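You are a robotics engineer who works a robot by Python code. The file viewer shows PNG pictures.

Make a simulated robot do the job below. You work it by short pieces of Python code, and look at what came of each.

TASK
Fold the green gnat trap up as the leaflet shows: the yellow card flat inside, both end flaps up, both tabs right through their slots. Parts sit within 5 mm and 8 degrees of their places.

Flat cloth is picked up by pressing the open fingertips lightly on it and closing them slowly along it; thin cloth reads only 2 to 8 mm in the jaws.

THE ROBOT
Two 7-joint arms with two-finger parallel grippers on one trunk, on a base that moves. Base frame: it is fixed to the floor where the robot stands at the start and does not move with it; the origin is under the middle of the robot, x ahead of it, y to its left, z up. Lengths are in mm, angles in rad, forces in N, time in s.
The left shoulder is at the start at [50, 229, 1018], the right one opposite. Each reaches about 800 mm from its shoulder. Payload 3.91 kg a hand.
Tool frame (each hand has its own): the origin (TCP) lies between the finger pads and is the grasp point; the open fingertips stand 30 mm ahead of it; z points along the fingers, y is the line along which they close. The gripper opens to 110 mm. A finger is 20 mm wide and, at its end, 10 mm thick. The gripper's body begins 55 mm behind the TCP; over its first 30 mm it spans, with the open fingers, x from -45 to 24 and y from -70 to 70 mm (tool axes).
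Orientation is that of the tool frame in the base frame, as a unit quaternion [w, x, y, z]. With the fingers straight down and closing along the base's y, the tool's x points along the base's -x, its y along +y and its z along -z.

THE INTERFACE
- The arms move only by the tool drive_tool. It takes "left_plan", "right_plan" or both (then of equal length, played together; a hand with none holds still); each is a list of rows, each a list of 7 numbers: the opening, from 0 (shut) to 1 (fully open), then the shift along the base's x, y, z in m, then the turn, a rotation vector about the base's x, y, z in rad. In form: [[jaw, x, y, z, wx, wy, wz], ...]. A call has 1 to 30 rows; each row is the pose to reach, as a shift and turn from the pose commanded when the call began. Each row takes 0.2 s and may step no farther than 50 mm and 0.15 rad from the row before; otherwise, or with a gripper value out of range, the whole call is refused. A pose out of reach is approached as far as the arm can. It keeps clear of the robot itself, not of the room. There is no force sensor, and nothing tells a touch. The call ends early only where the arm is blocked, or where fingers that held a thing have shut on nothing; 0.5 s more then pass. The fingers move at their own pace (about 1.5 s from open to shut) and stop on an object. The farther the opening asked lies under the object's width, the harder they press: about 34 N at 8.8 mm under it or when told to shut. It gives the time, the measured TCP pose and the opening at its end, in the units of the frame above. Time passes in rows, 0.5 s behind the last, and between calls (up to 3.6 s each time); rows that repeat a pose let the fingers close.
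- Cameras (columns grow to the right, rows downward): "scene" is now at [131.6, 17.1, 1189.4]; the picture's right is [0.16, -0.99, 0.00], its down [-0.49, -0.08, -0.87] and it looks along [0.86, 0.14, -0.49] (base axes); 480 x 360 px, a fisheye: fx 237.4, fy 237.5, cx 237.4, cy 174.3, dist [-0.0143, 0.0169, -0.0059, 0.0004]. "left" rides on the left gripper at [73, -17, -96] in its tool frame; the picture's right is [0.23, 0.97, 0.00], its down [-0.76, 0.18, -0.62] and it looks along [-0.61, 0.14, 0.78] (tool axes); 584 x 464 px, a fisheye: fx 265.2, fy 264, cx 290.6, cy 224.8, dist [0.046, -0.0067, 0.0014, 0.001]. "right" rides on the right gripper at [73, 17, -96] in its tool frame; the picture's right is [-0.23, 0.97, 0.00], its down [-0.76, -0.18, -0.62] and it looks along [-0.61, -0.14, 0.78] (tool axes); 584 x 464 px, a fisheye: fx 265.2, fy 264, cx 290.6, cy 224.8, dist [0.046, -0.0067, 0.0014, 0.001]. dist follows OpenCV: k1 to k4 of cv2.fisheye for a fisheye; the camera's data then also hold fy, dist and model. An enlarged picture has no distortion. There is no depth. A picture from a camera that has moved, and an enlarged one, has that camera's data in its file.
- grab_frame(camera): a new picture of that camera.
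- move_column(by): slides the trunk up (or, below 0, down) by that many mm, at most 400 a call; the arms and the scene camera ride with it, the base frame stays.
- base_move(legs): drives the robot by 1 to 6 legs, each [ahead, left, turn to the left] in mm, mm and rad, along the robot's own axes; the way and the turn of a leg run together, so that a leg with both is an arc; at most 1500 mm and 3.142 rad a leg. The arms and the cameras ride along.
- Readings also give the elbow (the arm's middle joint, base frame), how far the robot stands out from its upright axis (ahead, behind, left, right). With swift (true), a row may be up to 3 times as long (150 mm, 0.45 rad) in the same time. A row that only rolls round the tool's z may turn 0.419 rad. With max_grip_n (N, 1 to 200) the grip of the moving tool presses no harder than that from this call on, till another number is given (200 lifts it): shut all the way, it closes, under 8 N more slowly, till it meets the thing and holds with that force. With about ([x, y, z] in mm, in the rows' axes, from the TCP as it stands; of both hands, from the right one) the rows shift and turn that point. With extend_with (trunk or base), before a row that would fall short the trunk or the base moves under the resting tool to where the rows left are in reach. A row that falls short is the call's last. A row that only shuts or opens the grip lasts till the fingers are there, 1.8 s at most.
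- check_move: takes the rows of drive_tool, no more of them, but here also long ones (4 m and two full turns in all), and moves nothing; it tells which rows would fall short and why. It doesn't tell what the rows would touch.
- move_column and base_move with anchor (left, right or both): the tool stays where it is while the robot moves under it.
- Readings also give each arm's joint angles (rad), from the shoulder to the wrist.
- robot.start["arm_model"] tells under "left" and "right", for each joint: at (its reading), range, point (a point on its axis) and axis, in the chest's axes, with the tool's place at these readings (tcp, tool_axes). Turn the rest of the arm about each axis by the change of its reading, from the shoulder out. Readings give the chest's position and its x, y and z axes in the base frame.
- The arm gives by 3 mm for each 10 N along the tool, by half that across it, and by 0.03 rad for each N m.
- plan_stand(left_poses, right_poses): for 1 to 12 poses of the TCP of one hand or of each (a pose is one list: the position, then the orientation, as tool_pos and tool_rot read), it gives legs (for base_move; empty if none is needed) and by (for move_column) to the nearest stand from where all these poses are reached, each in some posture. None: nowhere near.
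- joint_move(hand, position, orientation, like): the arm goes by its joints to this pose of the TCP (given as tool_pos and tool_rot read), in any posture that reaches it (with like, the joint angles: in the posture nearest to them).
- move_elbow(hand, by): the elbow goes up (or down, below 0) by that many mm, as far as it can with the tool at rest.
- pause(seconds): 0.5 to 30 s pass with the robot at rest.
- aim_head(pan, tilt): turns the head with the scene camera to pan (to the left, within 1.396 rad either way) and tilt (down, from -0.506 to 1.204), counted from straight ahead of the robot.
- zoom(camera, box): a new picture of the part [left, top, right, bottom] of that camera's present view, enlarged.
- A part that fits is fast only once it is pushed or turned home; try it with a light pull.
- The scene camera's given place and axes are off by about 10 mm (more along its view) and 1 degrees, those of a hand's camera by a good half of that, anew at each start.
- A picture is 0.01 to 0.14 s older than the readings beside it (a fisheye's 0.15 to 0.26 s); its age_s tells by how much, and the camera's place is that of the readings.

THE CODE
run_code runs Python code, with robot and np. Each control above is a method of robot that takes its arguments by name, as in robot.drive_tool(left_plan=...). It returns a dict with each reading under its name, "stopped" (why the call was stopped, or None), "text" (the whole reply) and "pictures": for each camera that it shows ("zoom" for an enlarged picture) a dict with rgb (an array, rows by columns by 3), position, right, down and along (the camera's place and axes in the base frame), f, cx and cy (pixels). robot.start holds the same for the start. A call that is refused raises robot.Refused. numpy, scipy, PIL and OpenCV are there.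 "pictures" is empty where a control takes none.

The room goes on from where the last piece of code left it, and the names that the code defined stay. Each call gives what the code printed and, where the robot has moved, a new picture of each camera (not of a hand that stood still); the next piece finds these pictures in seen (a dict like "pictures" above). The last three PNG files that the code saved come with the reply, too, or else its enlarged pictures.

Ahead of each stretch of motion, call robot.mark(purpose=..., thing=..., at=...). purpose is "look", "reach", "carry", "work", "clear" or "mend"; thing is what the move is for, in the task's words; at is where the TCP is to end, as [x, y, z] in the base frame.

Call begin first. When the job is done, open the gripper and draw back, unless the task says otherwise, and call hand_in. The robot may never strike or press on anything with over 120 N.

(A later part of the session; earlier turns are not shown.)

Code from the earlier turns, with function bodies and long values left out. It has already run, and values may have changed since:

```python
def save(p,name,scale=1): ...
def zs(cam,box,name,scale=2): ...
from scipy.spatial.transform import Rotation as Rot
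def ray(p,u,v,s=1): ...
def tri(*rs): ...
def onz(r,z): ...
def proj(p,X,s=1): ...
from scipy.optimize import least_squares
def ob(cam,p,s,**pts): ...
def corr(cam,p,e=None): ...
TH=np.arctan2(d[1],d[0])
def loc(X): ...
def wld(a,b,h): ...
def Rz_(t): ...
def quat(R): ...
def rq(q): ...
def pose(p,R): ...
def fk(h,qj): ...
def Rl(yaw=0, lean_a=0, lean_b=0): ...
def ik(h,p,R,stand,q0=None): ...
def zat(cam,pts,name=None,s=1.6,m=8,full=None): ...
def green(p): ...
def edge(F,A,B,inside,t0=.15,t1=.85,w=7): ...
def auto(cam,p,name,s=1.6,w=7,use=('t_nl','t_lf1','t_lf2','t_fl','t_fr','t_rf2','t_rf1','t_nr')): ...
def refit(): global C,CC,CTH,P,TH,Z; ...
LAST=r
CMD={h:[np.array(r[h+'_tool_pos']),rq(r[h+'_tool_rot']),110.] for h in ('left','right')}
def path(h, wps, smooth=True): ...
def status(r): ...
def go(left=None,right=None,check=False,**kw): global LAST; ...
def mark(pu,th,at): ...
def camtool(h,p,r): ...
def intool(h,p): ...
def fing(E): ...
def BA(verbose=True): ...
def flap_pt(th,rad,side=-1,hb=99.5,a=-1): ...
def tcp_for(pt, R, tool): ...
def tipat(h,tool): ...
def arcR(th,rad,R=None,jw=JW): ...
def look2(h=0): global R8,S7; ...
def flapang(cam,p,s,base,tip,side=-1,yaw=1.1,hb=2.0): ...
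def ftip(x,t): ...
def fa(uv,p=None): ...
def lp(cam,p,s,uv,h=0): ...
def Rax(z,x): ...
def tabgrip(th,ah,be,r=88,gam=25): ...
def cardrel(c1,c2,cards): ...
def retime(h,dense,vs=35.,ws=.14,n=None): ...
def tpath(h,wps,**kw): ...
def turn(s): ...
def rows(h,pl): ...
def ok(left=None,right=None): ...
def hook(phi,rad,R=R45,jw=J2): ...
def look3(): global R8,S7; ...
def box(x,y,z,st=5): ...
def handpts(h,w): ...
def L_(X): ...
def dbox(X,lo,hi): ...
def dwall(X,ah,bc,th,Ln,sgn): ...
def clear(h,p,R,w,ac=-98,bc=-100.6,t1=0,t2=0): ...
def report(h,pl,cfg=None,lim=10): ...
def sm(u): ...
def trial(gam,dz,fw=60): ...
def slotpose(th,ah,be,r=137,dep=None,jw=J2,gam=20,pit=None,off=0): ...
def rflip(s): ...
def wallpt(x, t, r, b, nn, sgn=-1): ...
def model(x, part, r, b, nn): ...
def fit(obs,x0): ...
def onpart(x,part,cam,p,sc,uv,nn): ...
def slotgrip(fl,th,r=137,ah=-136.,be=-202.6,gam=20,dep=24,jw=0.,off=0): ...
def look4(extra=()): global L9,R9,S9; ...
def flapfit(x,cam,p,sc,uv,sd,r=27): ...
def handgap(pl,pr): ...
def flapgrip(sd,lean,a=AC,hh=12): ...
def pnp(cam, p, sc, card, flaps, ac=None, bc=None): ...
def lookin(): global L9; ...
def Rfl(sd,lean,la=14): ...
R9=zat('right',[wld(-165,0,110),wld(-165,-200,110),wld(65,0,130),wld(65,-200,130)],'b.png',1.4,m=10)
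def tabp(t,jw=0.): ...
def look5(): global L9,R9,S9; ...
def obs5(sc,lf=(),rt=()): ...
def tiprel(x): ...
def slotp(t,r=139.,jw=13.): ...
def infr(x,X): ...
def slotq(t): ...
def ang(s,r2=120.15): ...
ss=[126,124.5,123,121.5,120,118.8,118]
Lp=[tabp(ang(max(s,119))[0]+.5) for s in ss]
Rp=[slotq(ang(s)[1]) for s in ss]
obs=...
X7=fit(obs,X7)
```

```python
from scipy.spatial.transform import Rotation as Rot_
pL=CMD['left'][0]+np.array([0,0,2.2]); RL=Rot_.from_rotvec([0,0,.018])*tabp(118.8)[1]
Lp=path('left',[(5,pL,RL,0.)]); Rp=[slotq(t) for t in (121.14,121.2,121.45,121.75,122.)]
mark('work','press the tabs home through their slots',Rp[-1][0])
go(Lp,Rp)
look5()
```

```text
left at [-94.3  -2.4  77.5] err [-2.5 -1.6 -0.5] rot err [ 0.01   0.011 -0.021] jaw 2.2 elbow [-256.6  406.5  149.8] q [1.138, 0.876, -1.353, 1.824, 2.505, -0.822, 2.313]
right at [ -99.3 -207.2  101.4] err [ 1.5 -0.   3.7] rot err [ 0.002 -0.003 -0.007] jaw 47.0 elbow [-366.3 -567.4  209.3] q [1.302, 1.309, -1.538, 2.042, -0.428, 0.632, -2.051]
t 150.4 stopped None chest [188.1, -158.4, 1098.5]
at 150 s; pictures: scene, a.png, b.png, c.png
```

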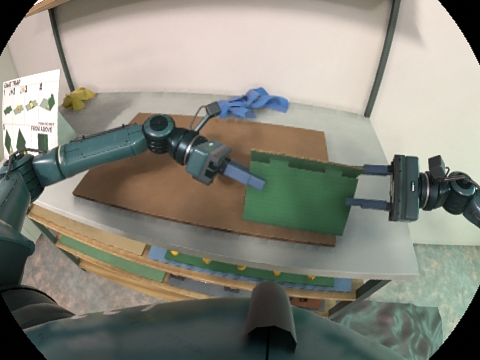

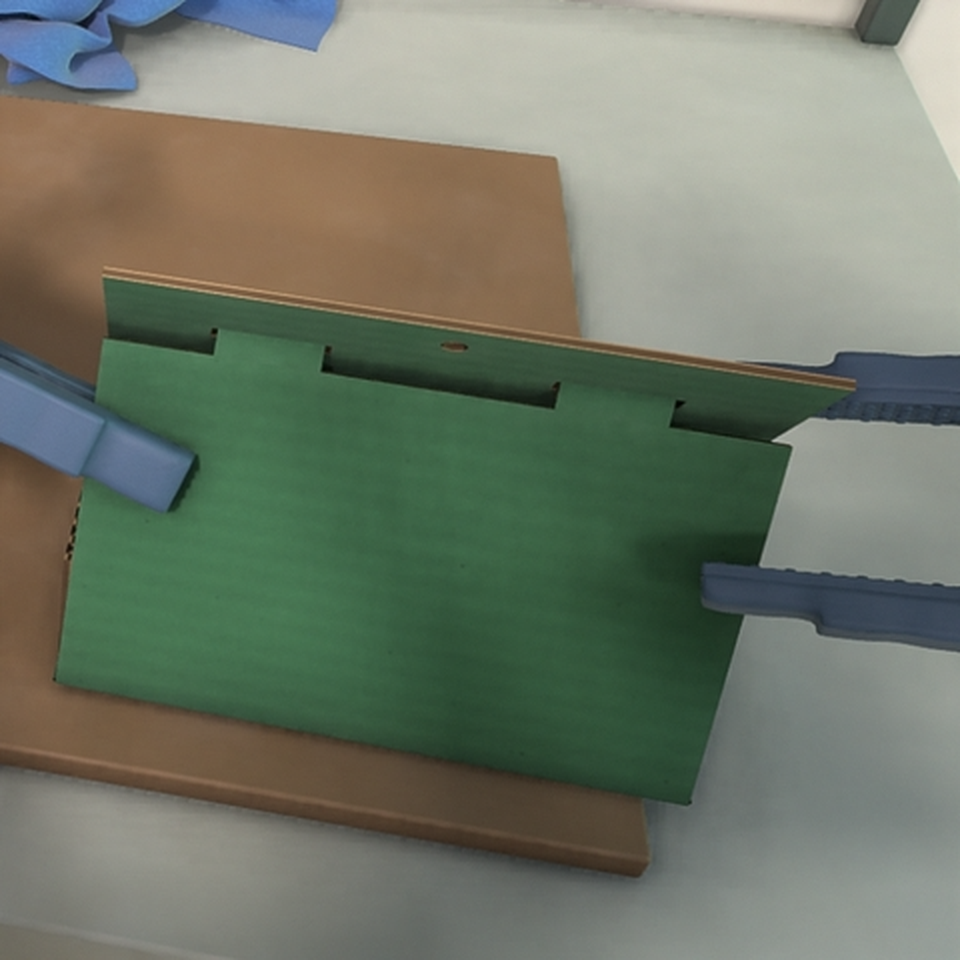

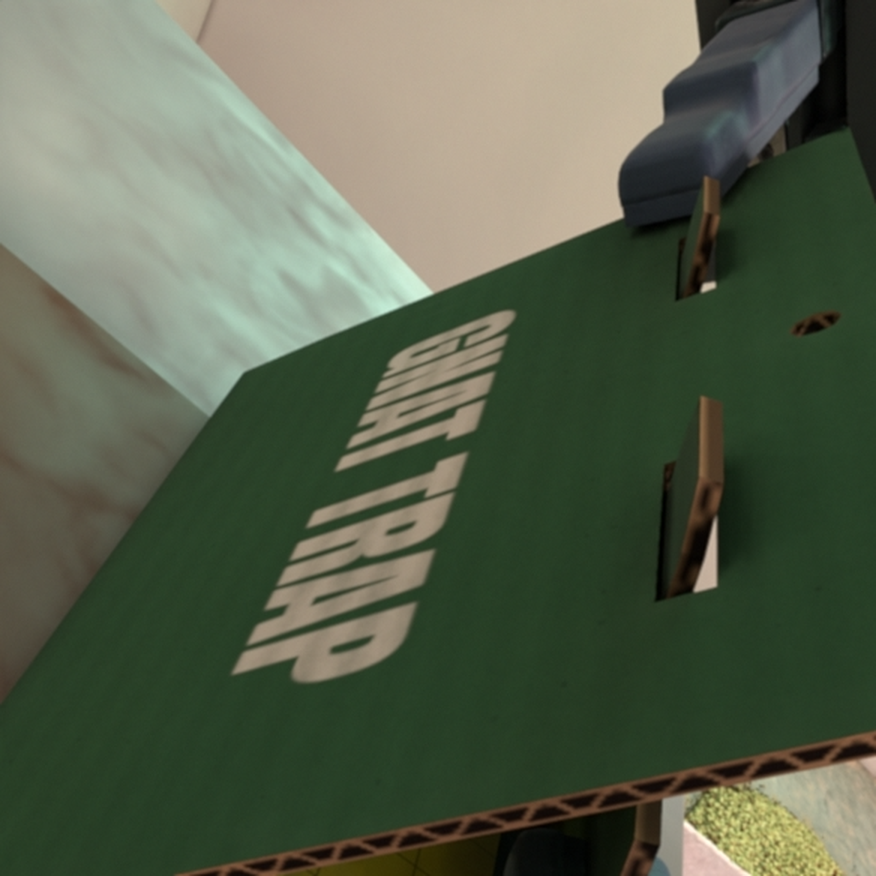

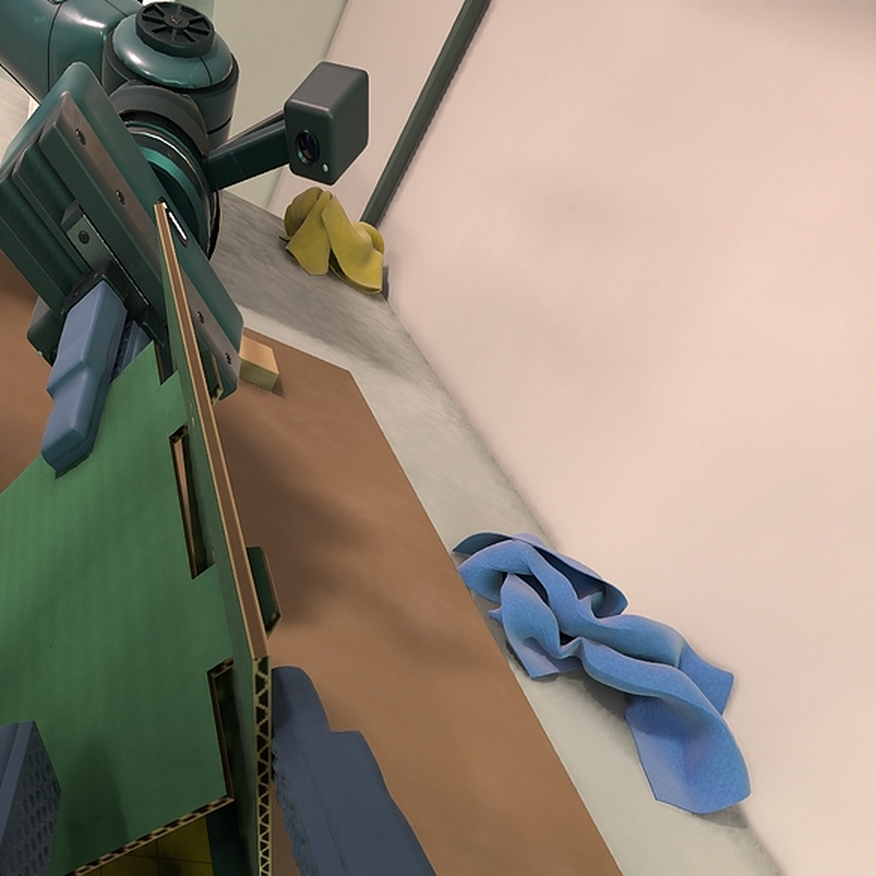

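```python
Z0=zs('left',[290,10,360,110],'d0.png',2)
Lp=path('left',[(6,*tabp(122.2))]); Rp=[slotq(t) for t in np.linspace(122,113.5,7)[1:]]
mark('work','check that the tabs hold in their slots',Rp[-1][0])
go(Lp,Rp)
look5(); Z1=zs('left',[290,10,360,110],'b.png',2)
```

```text
3.79 times; it has an f, cx and cy of its own
left at [-88.6  -1.8  74.3] err [ 0.5 -1.   0.1] rot err [-0.002 -0.004  0.008] jaw 1.8 elbow [-255.9  404.3  145. ] q [1.124, 0.866, -1.346, 1.796, 2.529, -0.829, 2.323]
right at [ -86.3 -207.1  110.7] err [-0.8  0.   1.4] rot err [-0.002 -0.001  0.001] jaw 46.0 elbow [-348.7 -563.6  210.9] q [1.374, 1.253, -1.555, 1.965, -0.454, 0.721, -1.843]
t 152.1 stopped None chest [188.3, -158.3, 1098.5]
3.79 times; it has an f, cx and cy of its own
at 152 s; pictures: scene, right, left, a.png, c.png, b.png
```

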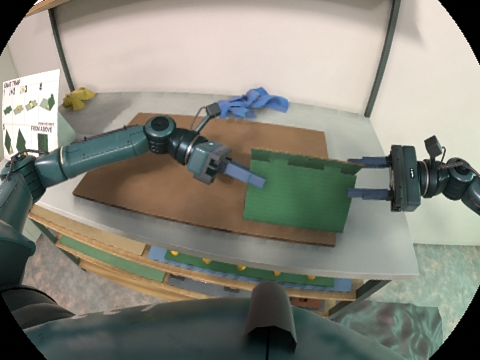

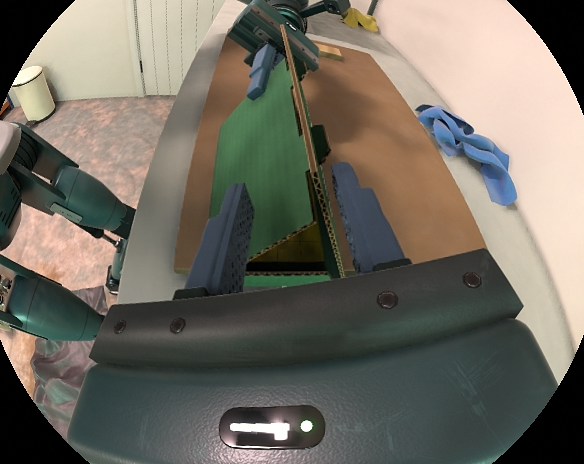

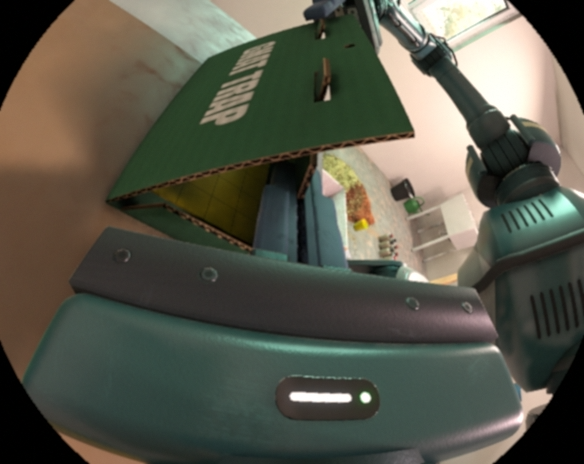

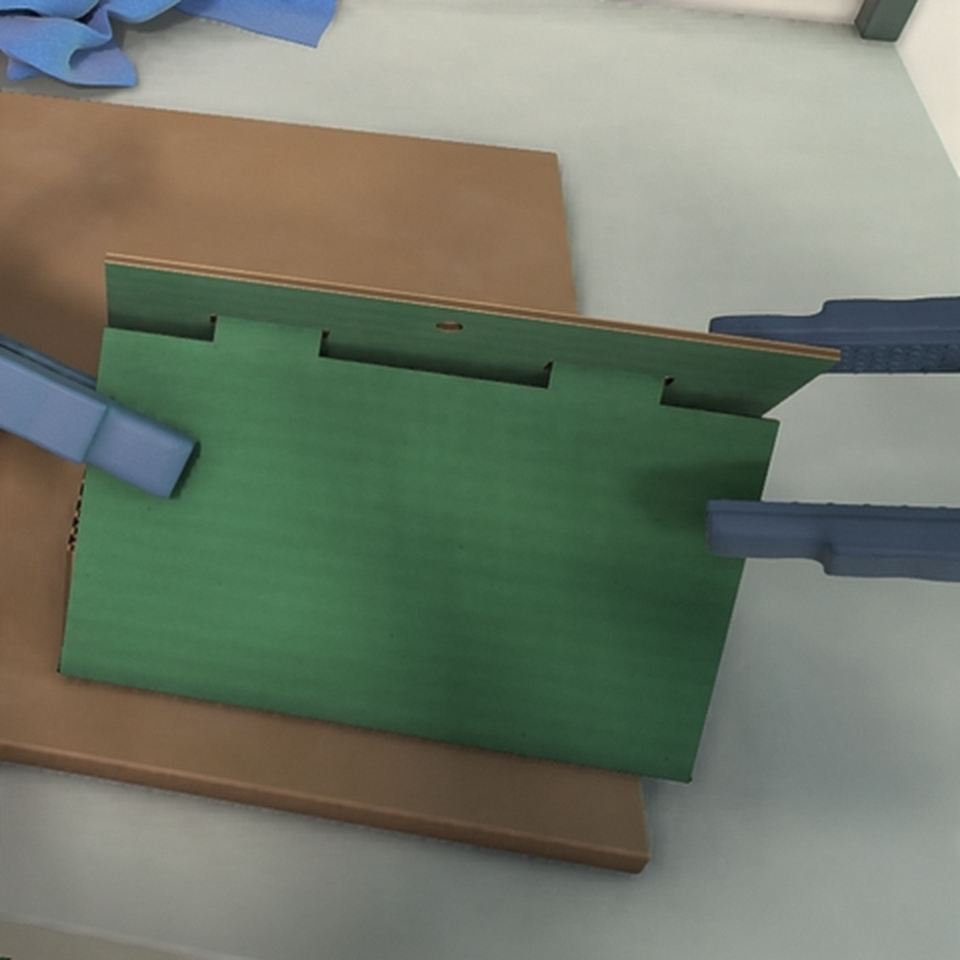

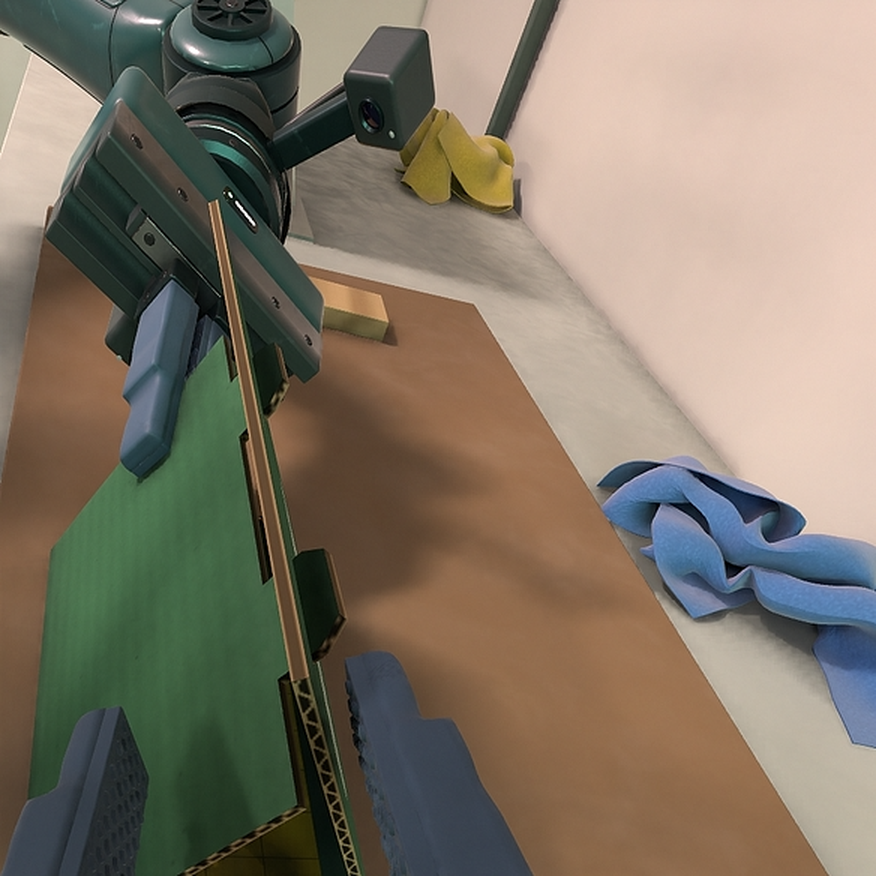

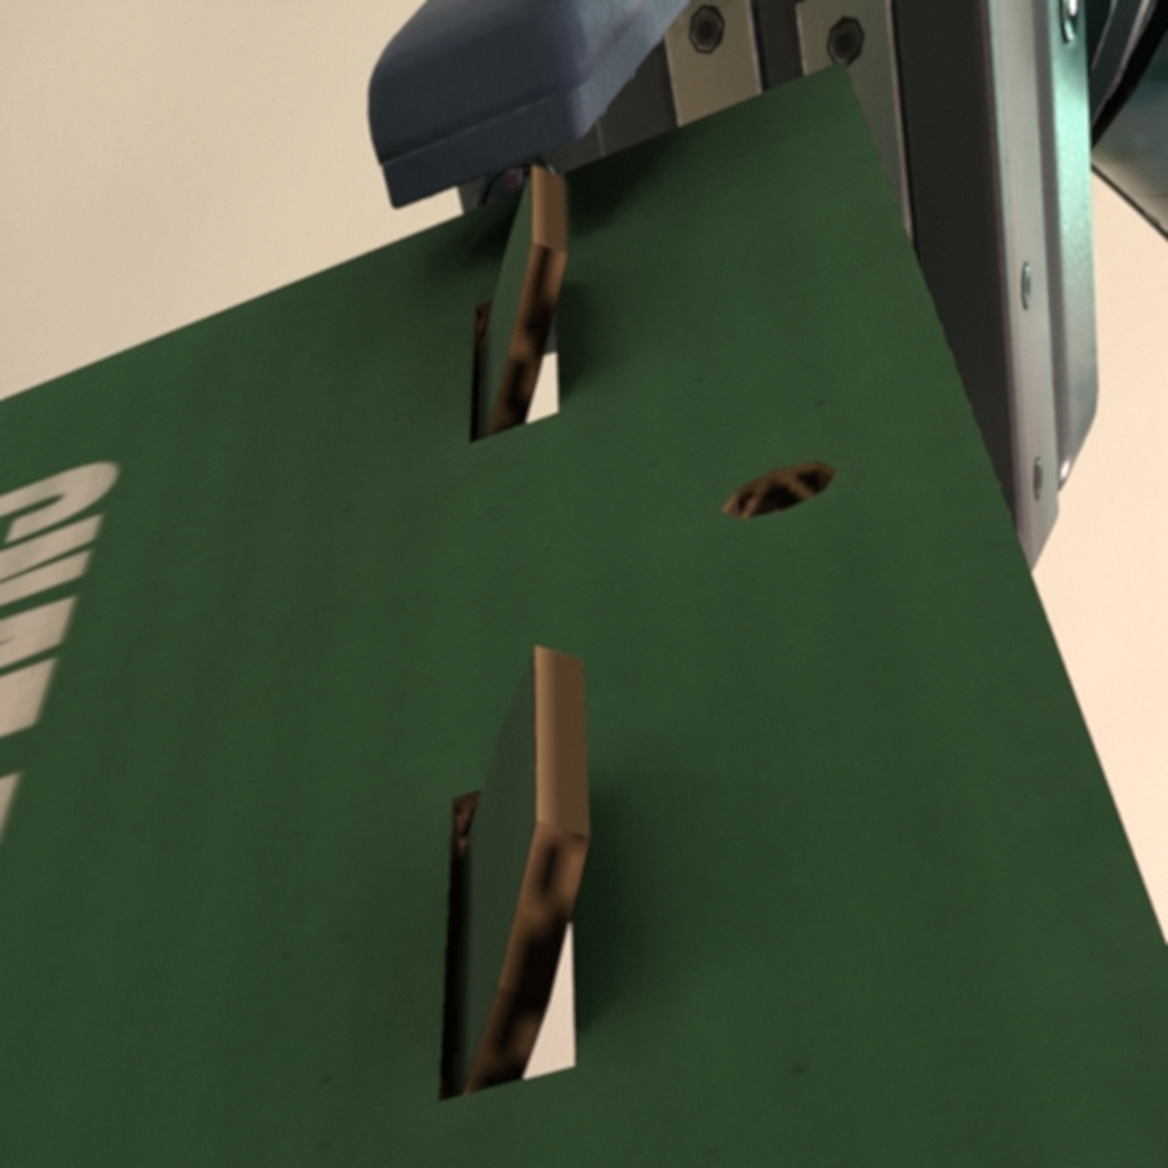

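```python
ZA=zs('left',[280,90,430,220],'a.png',2)
ZB=zs('left',[95,150,265,280],'b.png',2)
ZC=zs('left',[170,5,370,125],'c.png',2)
```

```text
3.30 times; it has an f, cx and cy of its own
2.72 times; it has an f, cx and cy of its own
2.17 times; it has an f, cx and cy of its own
at 152 s; pictures: a.png, b.png, c.png
```

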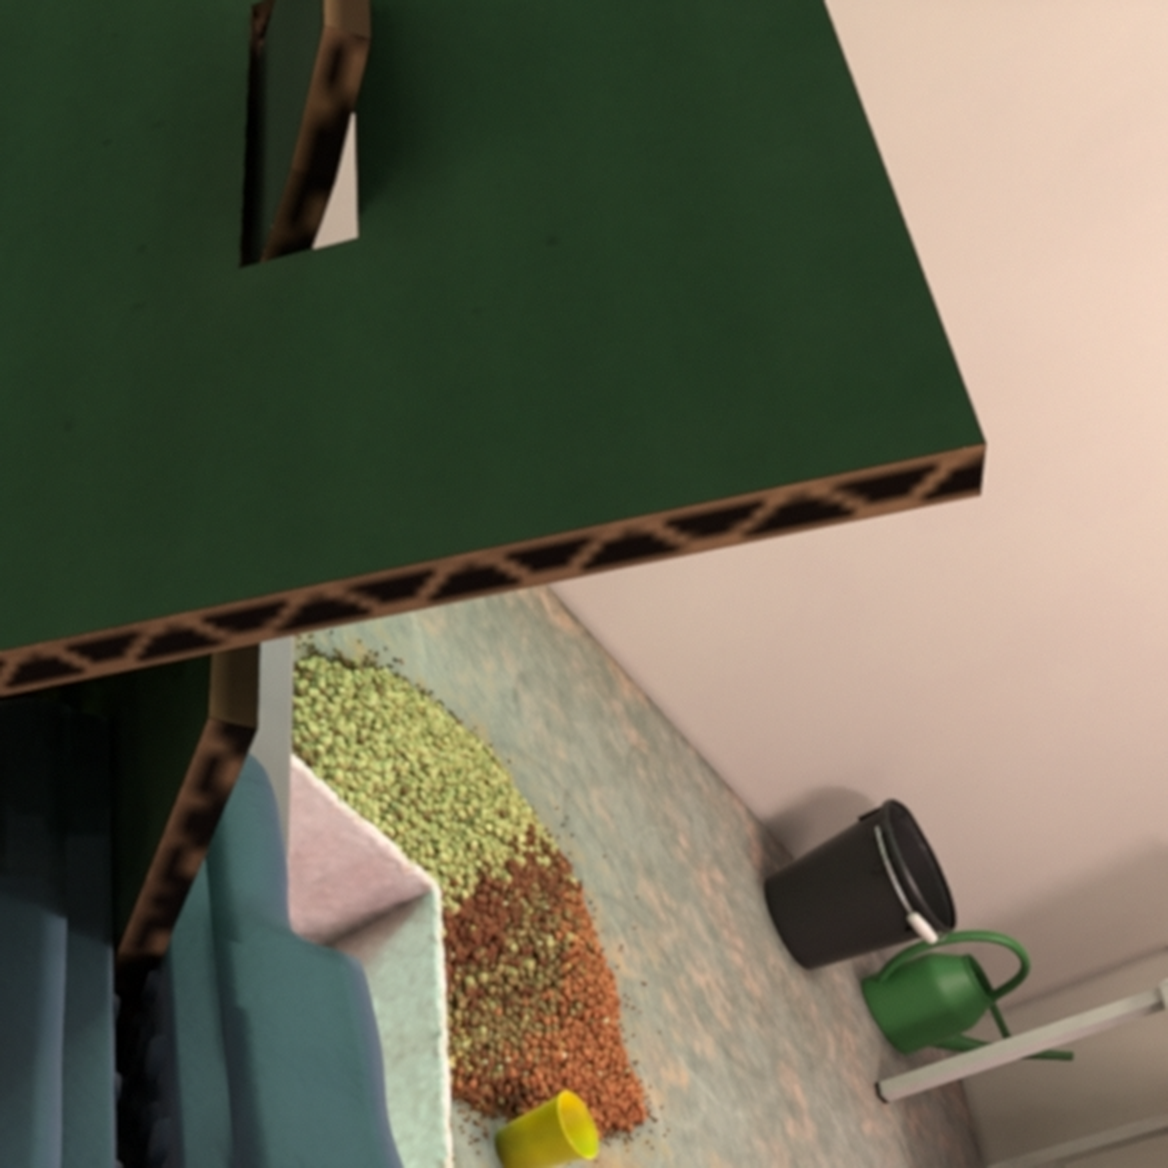

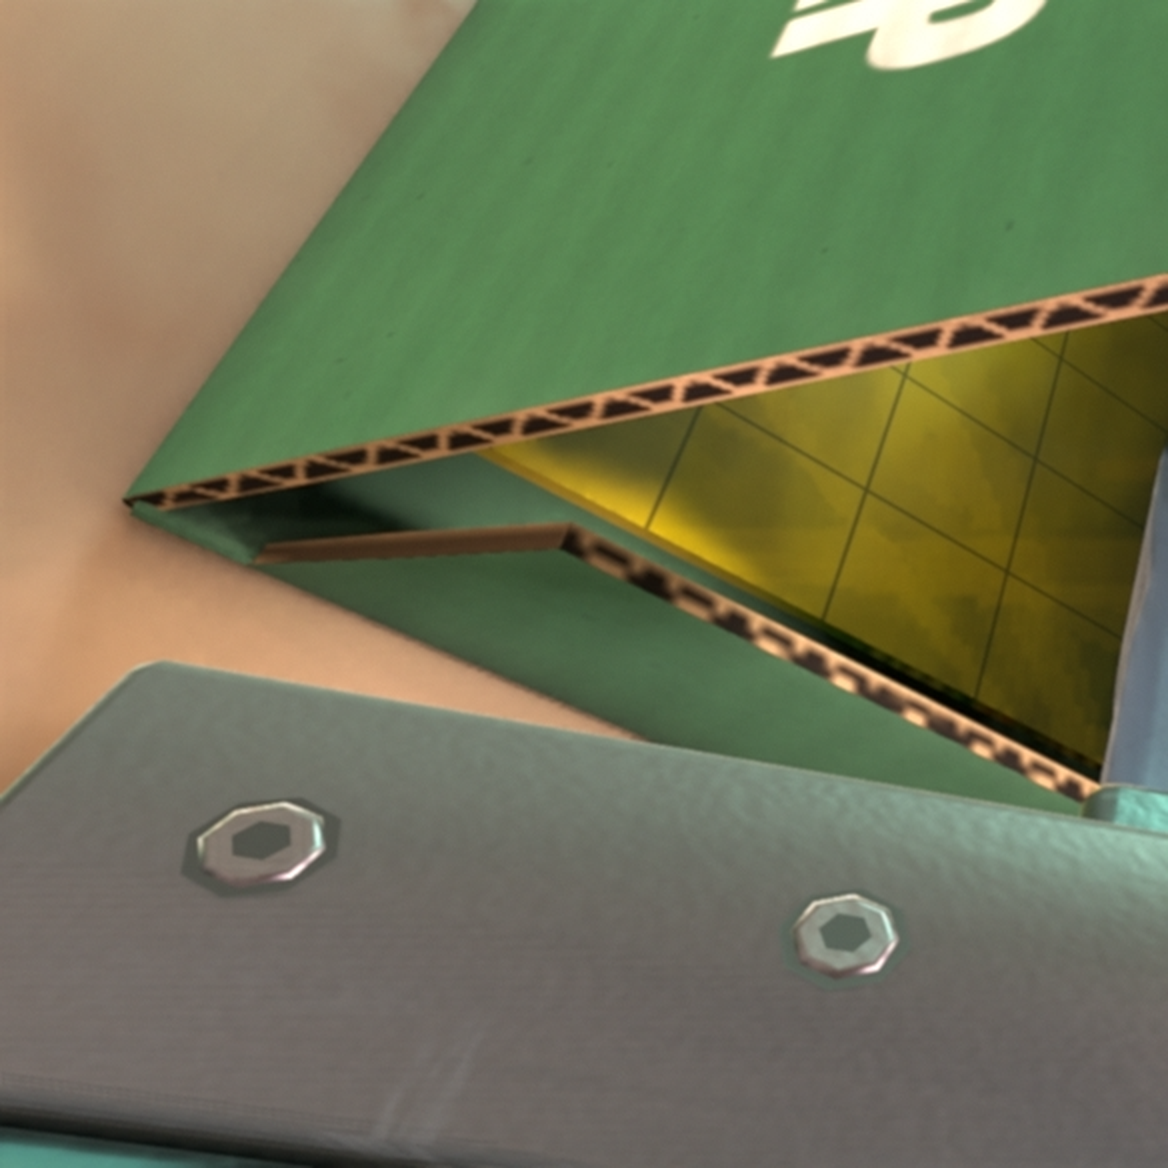

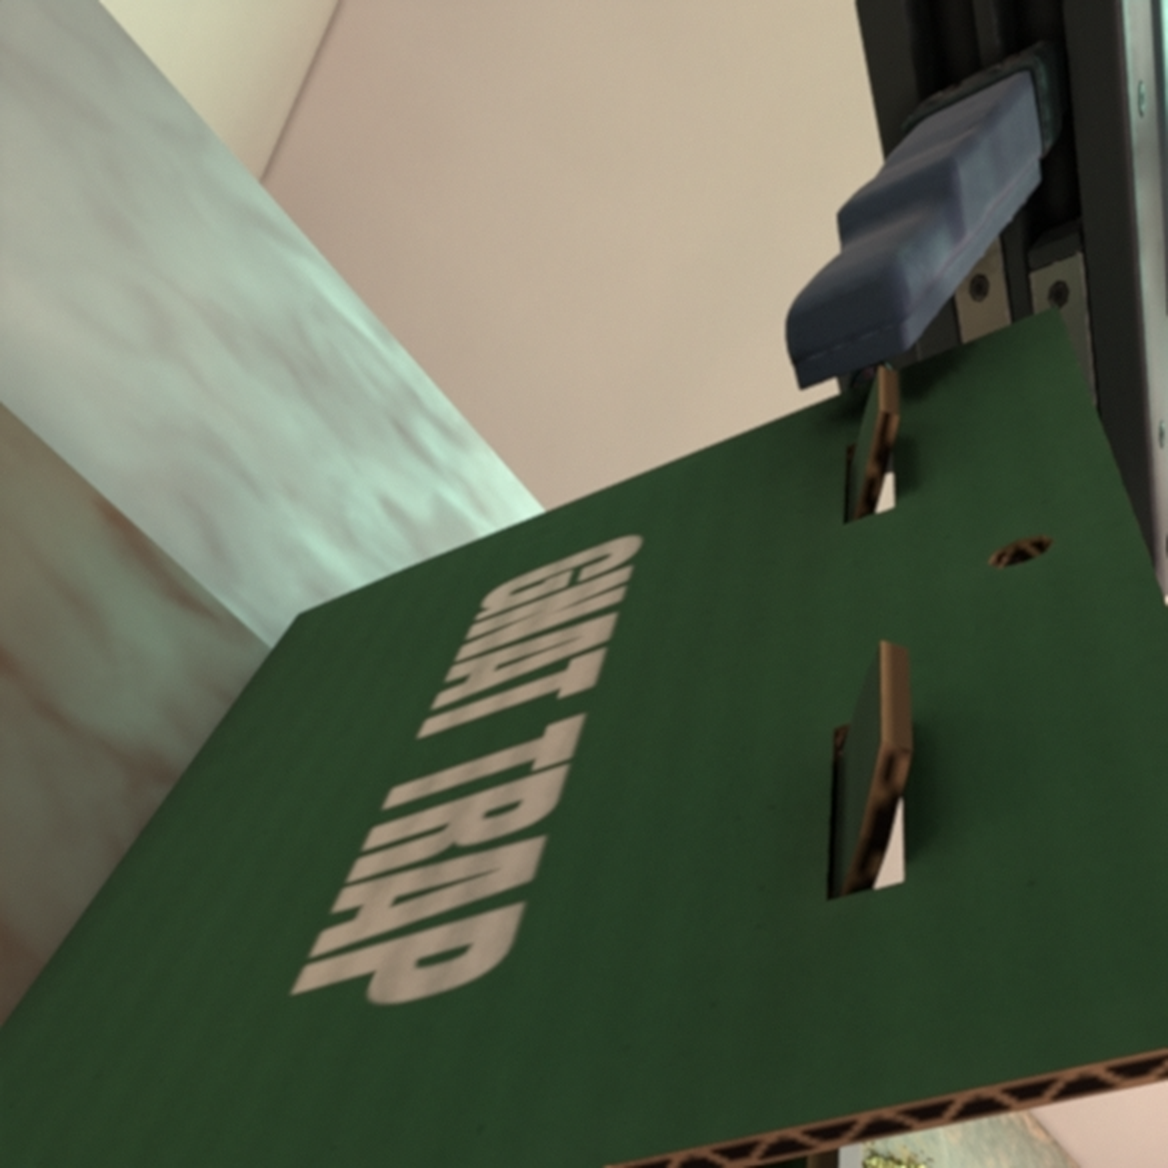

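```python
def rd(p,u,v,s=2): return ray(corr('left',p),u,v,s)
cam=rd(ZA,0,0)[0]
# slot wall frame: r,b,n(outward), outer face n=0
O=[(ZA,(986,442),(152,100,0)),(ZB,(123,497),(0,100,0)),(ZC,(299,613),(0,-100,0)),(Z1,(846,64),(152,-100,0))]
t2=np.radians(118); R0=Rz_(TH)*Rot.from_matrix(np.array([[np.cos(t2),0,np.sin(t2)],[0,1,0],[-np.sin(t2),0,np.cos(t2)]]).T)
def f(x):
    R=Rot.from_rotvec(x[3:6])*R0; res=[]
    for p,uv,P in O:
        P=np.array(P,float); P[0]*=x[6]/152
        res+=list(proj(corr('left',p),x[:3]+R.apply(P),2)-uv)
    return np.array(res)
s=least_squares(f,np.r_[wld(-15,-100,0),0,0,0,152]); x=s.x; print(loc(x[:3]),np.degrees(x[3:6]),x[6],s.fun.round(1))
Rs=Rot.from_rotvec(x[3:6])*R0; Os=x[:3]
def hit(p,uv,ax,val):
    o,d=rd(p,*uv); o=Rs.inv().apply(o-Os); d=Rs.inv().apply(d); return o+d*(val-o[ax])/d[ax]
print('n positive inward')
for nm,p,uv in [('slot inner top',ZA,(981,493)),('tab edge inner',ZA,(210,717)),('tab edge outer',ZA,(256,729)),('tab low inner',ZA,(118,955)),('tab low outer',ZA,(166,955)),('floor bottom0',ZB,(135,513)),('flap root',ZB,(258,563)),('floor bottom1',ZB,(640,737)),('flap top out',ZB,(560,548)),('flap top in',ZB,(572,524)),('flap top out2',ZB,(1083,810))]:
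    print(nm,hit(p,uv,1,100).round(2))
for nm,p,uv in [('slot',Z1,(440,1100)),('slot',Z1,(575,1065)),('slot',Z1,(453,799)),('slot2',Z1,(470,442)),('slot2',Z1,(558,413)),('slot2',Z1,(476,305))]: print(nm,hit(p,uv,2,0).round(2))
for b in (64,63,62,61,60): print(b,hit(Z1,(538,822),1,b).round(2),hit(Z1,(589,835),1,b).round(2),hit(Z1,(536,646),1,100-b).round(2),hit(Z1,(534,243),1,b-100).round(2),hit(Z1,(532,166),1,-b).round(2))
```

```text
[-14.2 -98.7   1.5] [ 0.305  1.037 -0.054] 152.26042640399587 [ 0.3  0.6 -0.2 -1.1  0.5  1.6 -0.7 -0.7]
n positive inward
slot inner top [152.25 100.     2.73]
tab edge inner [113.98 100.     7.16]
tab edge outer [116.23 100.     8.62]
tab low inner [103.12 100.    25.23]
tab low outer [106.16 100.    25.93]
floor bottom0 [ -1.19 100.     2.06]
flap root [  3.74 100.    10.37]
floor bottom1 [ 19.15 100.    44.11]
flap top out [ 34.45 100.    15.03]
flap top in [ 38.  100.   12.5]
flap top out2 [ 60.17 100.    67.51]
slot [116.63  67.73   0.  ]
slot [123.95  67.89   0.  ]
slot [116.55  31.79   0.  ]
slot2 [116.54 -33.31   0.  ]
slot2 [123.86 -32.48   0.  ]
slot2 [116.49 -69.5    0.  ]
64 [124.13  64.   -10.53] [126.45  64.    -9.23] [123.62  36.    -8.27] [123.96 -36.   -10.06] [123.58 -64.    -8.91]
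63 [124.05  63.   -10.11] [126.39  63.    -8.8 ] [123.69  37.    -8.62] [123.92 -37.    -9.84] [123.63 -63.    -9.11]
62 [123.97  62.    -9.7 ] [126.33  62.    -8.37] [123.76  38.    -8.96] [123.87 -38.    -9.62] [123.67 -62.    -9.31]
61 [123.88  61.    -9.28] [126.26  61.    -7.95] [123.83  39.    -9.31] [123.83 -39.    -9.4 ] [123.71 -61.    -9.51]
60 [123.8   60.    -8.87] [126.2   60.    -7.52] [123.9   40.    -9.66] [123.78 -40.    -9.18] [123.75 -60.    -9.71]
at 152 s; pictures: none, as the robot has not moved
```

```python
o,d=ray(corr('right',R9),297,680,1.5); lo=loc(o); ld=loc(o+d)-lo
Xc=lo+ld*(-199-lo[1])/ld[1]; print('top corner',Xc)
pm=np.array(LAST['right_tool_pos']); q=LAST['right_tool_rot']; Rm=Rot.from_quat([*q[1:],q[0]])
print('in tool',Rm.inv().apply(wld(*Xc)-pm))
print('model corner',loc(Os+Rs.apply([152.2,-100,1.37])))
def hp(r,jw,off,t=117.3): return slotgrip(0,t,r=r,ah=-135.,be=-201.5,jw=jw,off=off)
Pq=hp(140,30,-13.6-3.5); print('corner in final tool frame',Pq[1].inv().apply(wld(*Xc)-Pq[0]), Pq[1].inv().apply(Os+Rs.apply([152.2,-100,1.37])-Pq[0]))
```

```text
top corner [ -76.4 -199.   124.5]
in tool [10.985 14.603  4.593]
model corner [ -84.7 -199.7  135.5]
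corner in final tool frame [ -0.696 -14.789   8.914] [ 11.838 -17.076   3.568]
at 152 s; pictures: none, as the robot has not moved
```

```python
Rp=path('right',[(3,*hp(139,36,0)),(2,*hp(140,30,-12)),(3,*hp(140,30,-19))])
mark('work','try the tabs with a light pull on the slot wall',Rp[-1][0])
go(None,Rp)
look5(); Z2=zs('left',[290,10,360,110],'b.png',2)
```

```text
left at [-88.2  -1.8  74.6] err [ 0.9 -1.   0.4] rot err [-0.008 -0.004  0.016] jaw 1.8 elbow [-256.9  403.2  147.4] q [1.121, 0.867, -1.342, 1.799, 2.532, -0.822, 2.321]
right at [ -64.3 -208.4  135.7] err [-1.  -1.3  0.2] rot err [-0.002 -0.005  0.001] jaw 30.0 elbow [-337.  -559.9  217.8] q [1.408, 1.216, -1.513, 1.911, -0.468, 0.745, -1.836]
t 154.0 stopped None chest [188.3, -158.3, 1098.5]
3.79 times; it has an f, cx and cy of its own
at 154 s; pictures: scene, right, a.png, c.png, b.png
```

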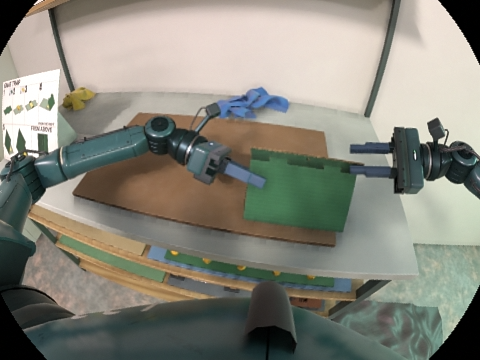

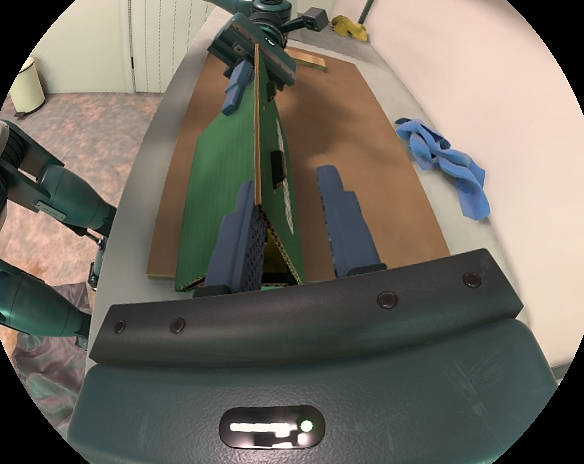

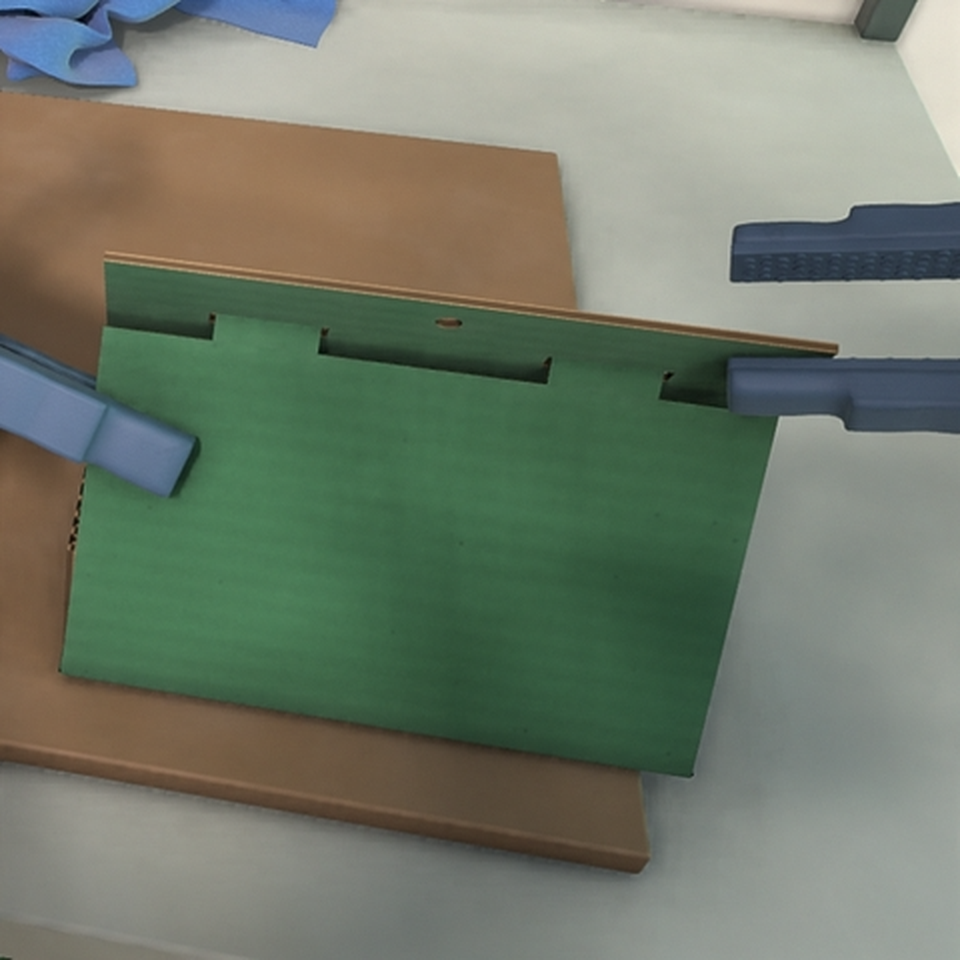

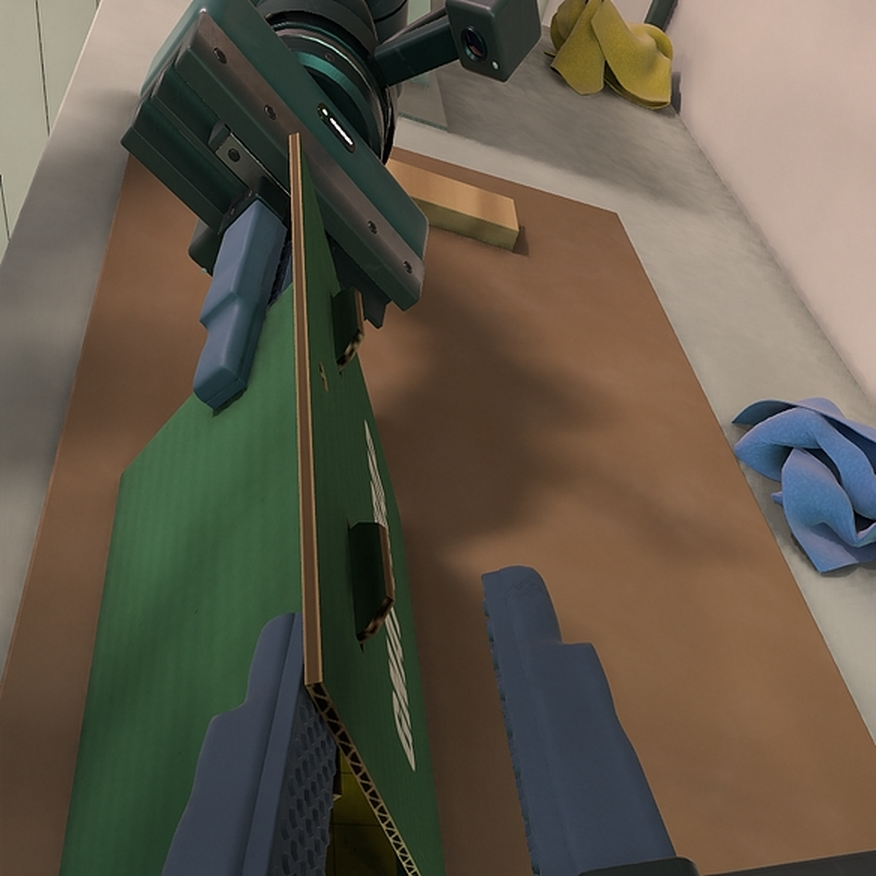

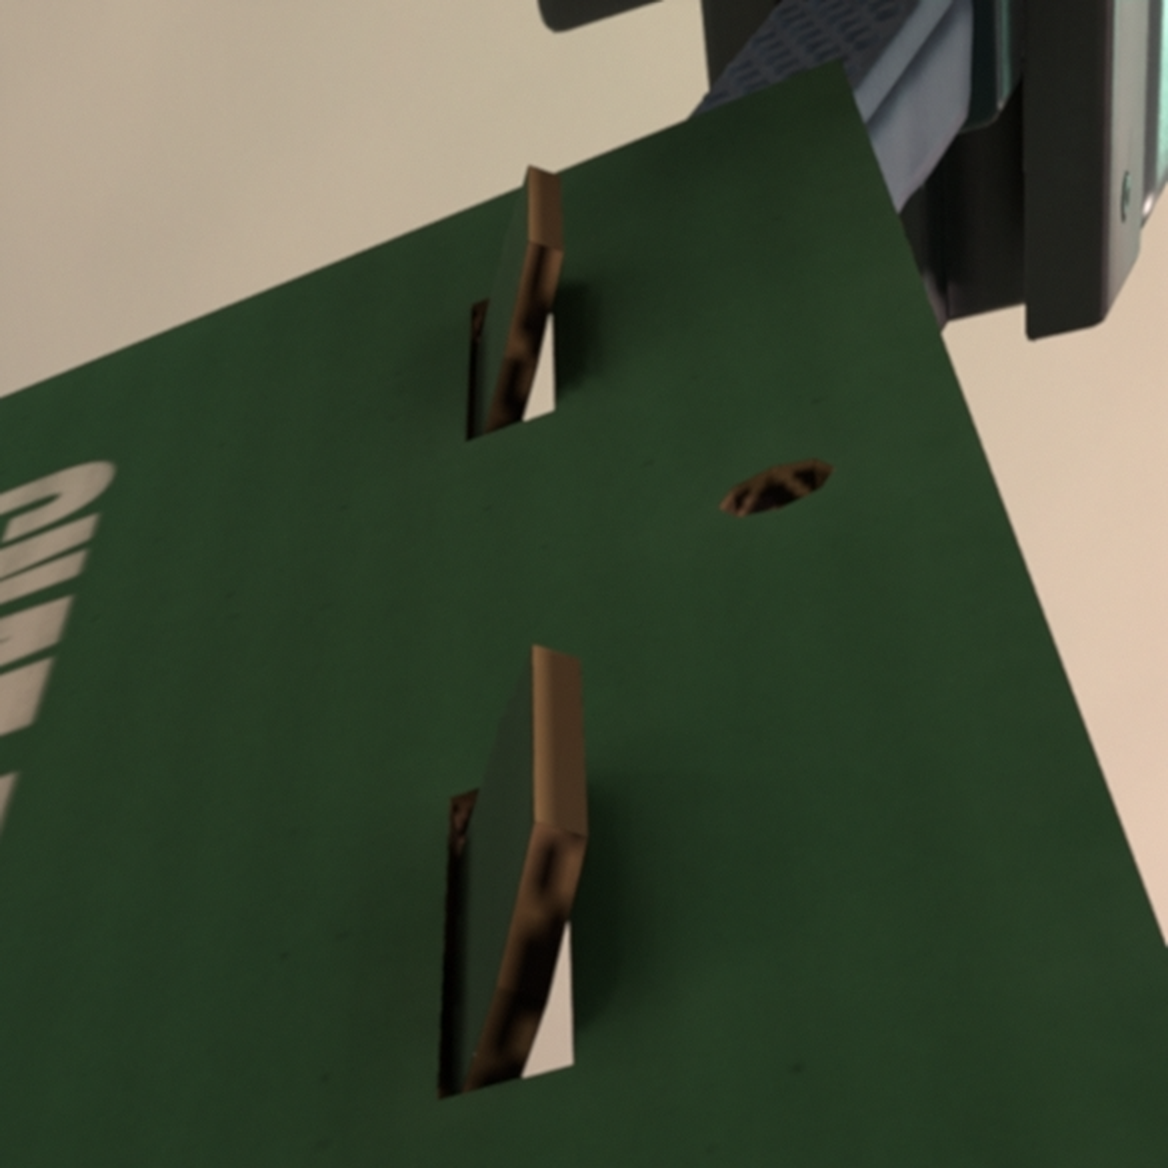

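```python
eb=wld(0,1,0)-wld(0,0,0); ez=np.array([0,0,1.]); ea=wld(1,0,0)-wld(0,0,0)
p1,R1,_=hp(140,30,-9)
Rp=path('right',[(1,p1,R1,34),(3,p1-30*eb-3*ea,R1,62),(4,p1-60*eb-6*ea+5*ez,R1,100)])
pl,Rl_,_=CMD['left']
Lp=path('left',[(1,pl,Rl_,0.),(1,pl+4*eb+1*ez,Rl_,0.),(4,pl+40*eb+1*ez,Rl_,0.),(2,pl+46*eb,Rl_,0.)])
ok(Lp,Rp)
mark('carry','set the closed gnat trap wholly on the board',Lp[-1][0])
go(Lp,Rp)
S9=zat('scene',[wld(-140,56,0),wld(-140,-164,0),wld(-60,56,150),wld(-60,-169,150)],'a.png',2,m=4)
R9=zat('right',[wld(-140,-153,0),wld(-10,-153,0),wld(-80,-153,140)],'c.png',2,m=12)
ZB=zs('left',[95,150,265,280],'b.png',2)
```

```text
8 every row is in reach
left at [-87.9  45.2  75.3] err [ 1.2 -0.   1.1] rot err [-0.002 -0.003 -0.003] jaw 1.8 elbow [-279.   426.4  151.3] q [1.091, 0.963, -1.297, 1.777, 2.576, -0.949, 2.257]
right at [ -79.1 -265.4  134.6] err [-1.   1.8 -1.3] rot err [-0.002 -0.    -0.001] jaw 100.1 elbow [-377.7 -570.7  217.2] q [1.36, 1.353, -1.464, 1.873, -0.407, 0.904, -1.929]
t 156.0 stopped None chest [188.3, -158.3, 1098.5]
2.72 times; it has an f, cx and cy of its own
at 156 s; pictures: scene, right, left, a.png, c.png, b.png
```

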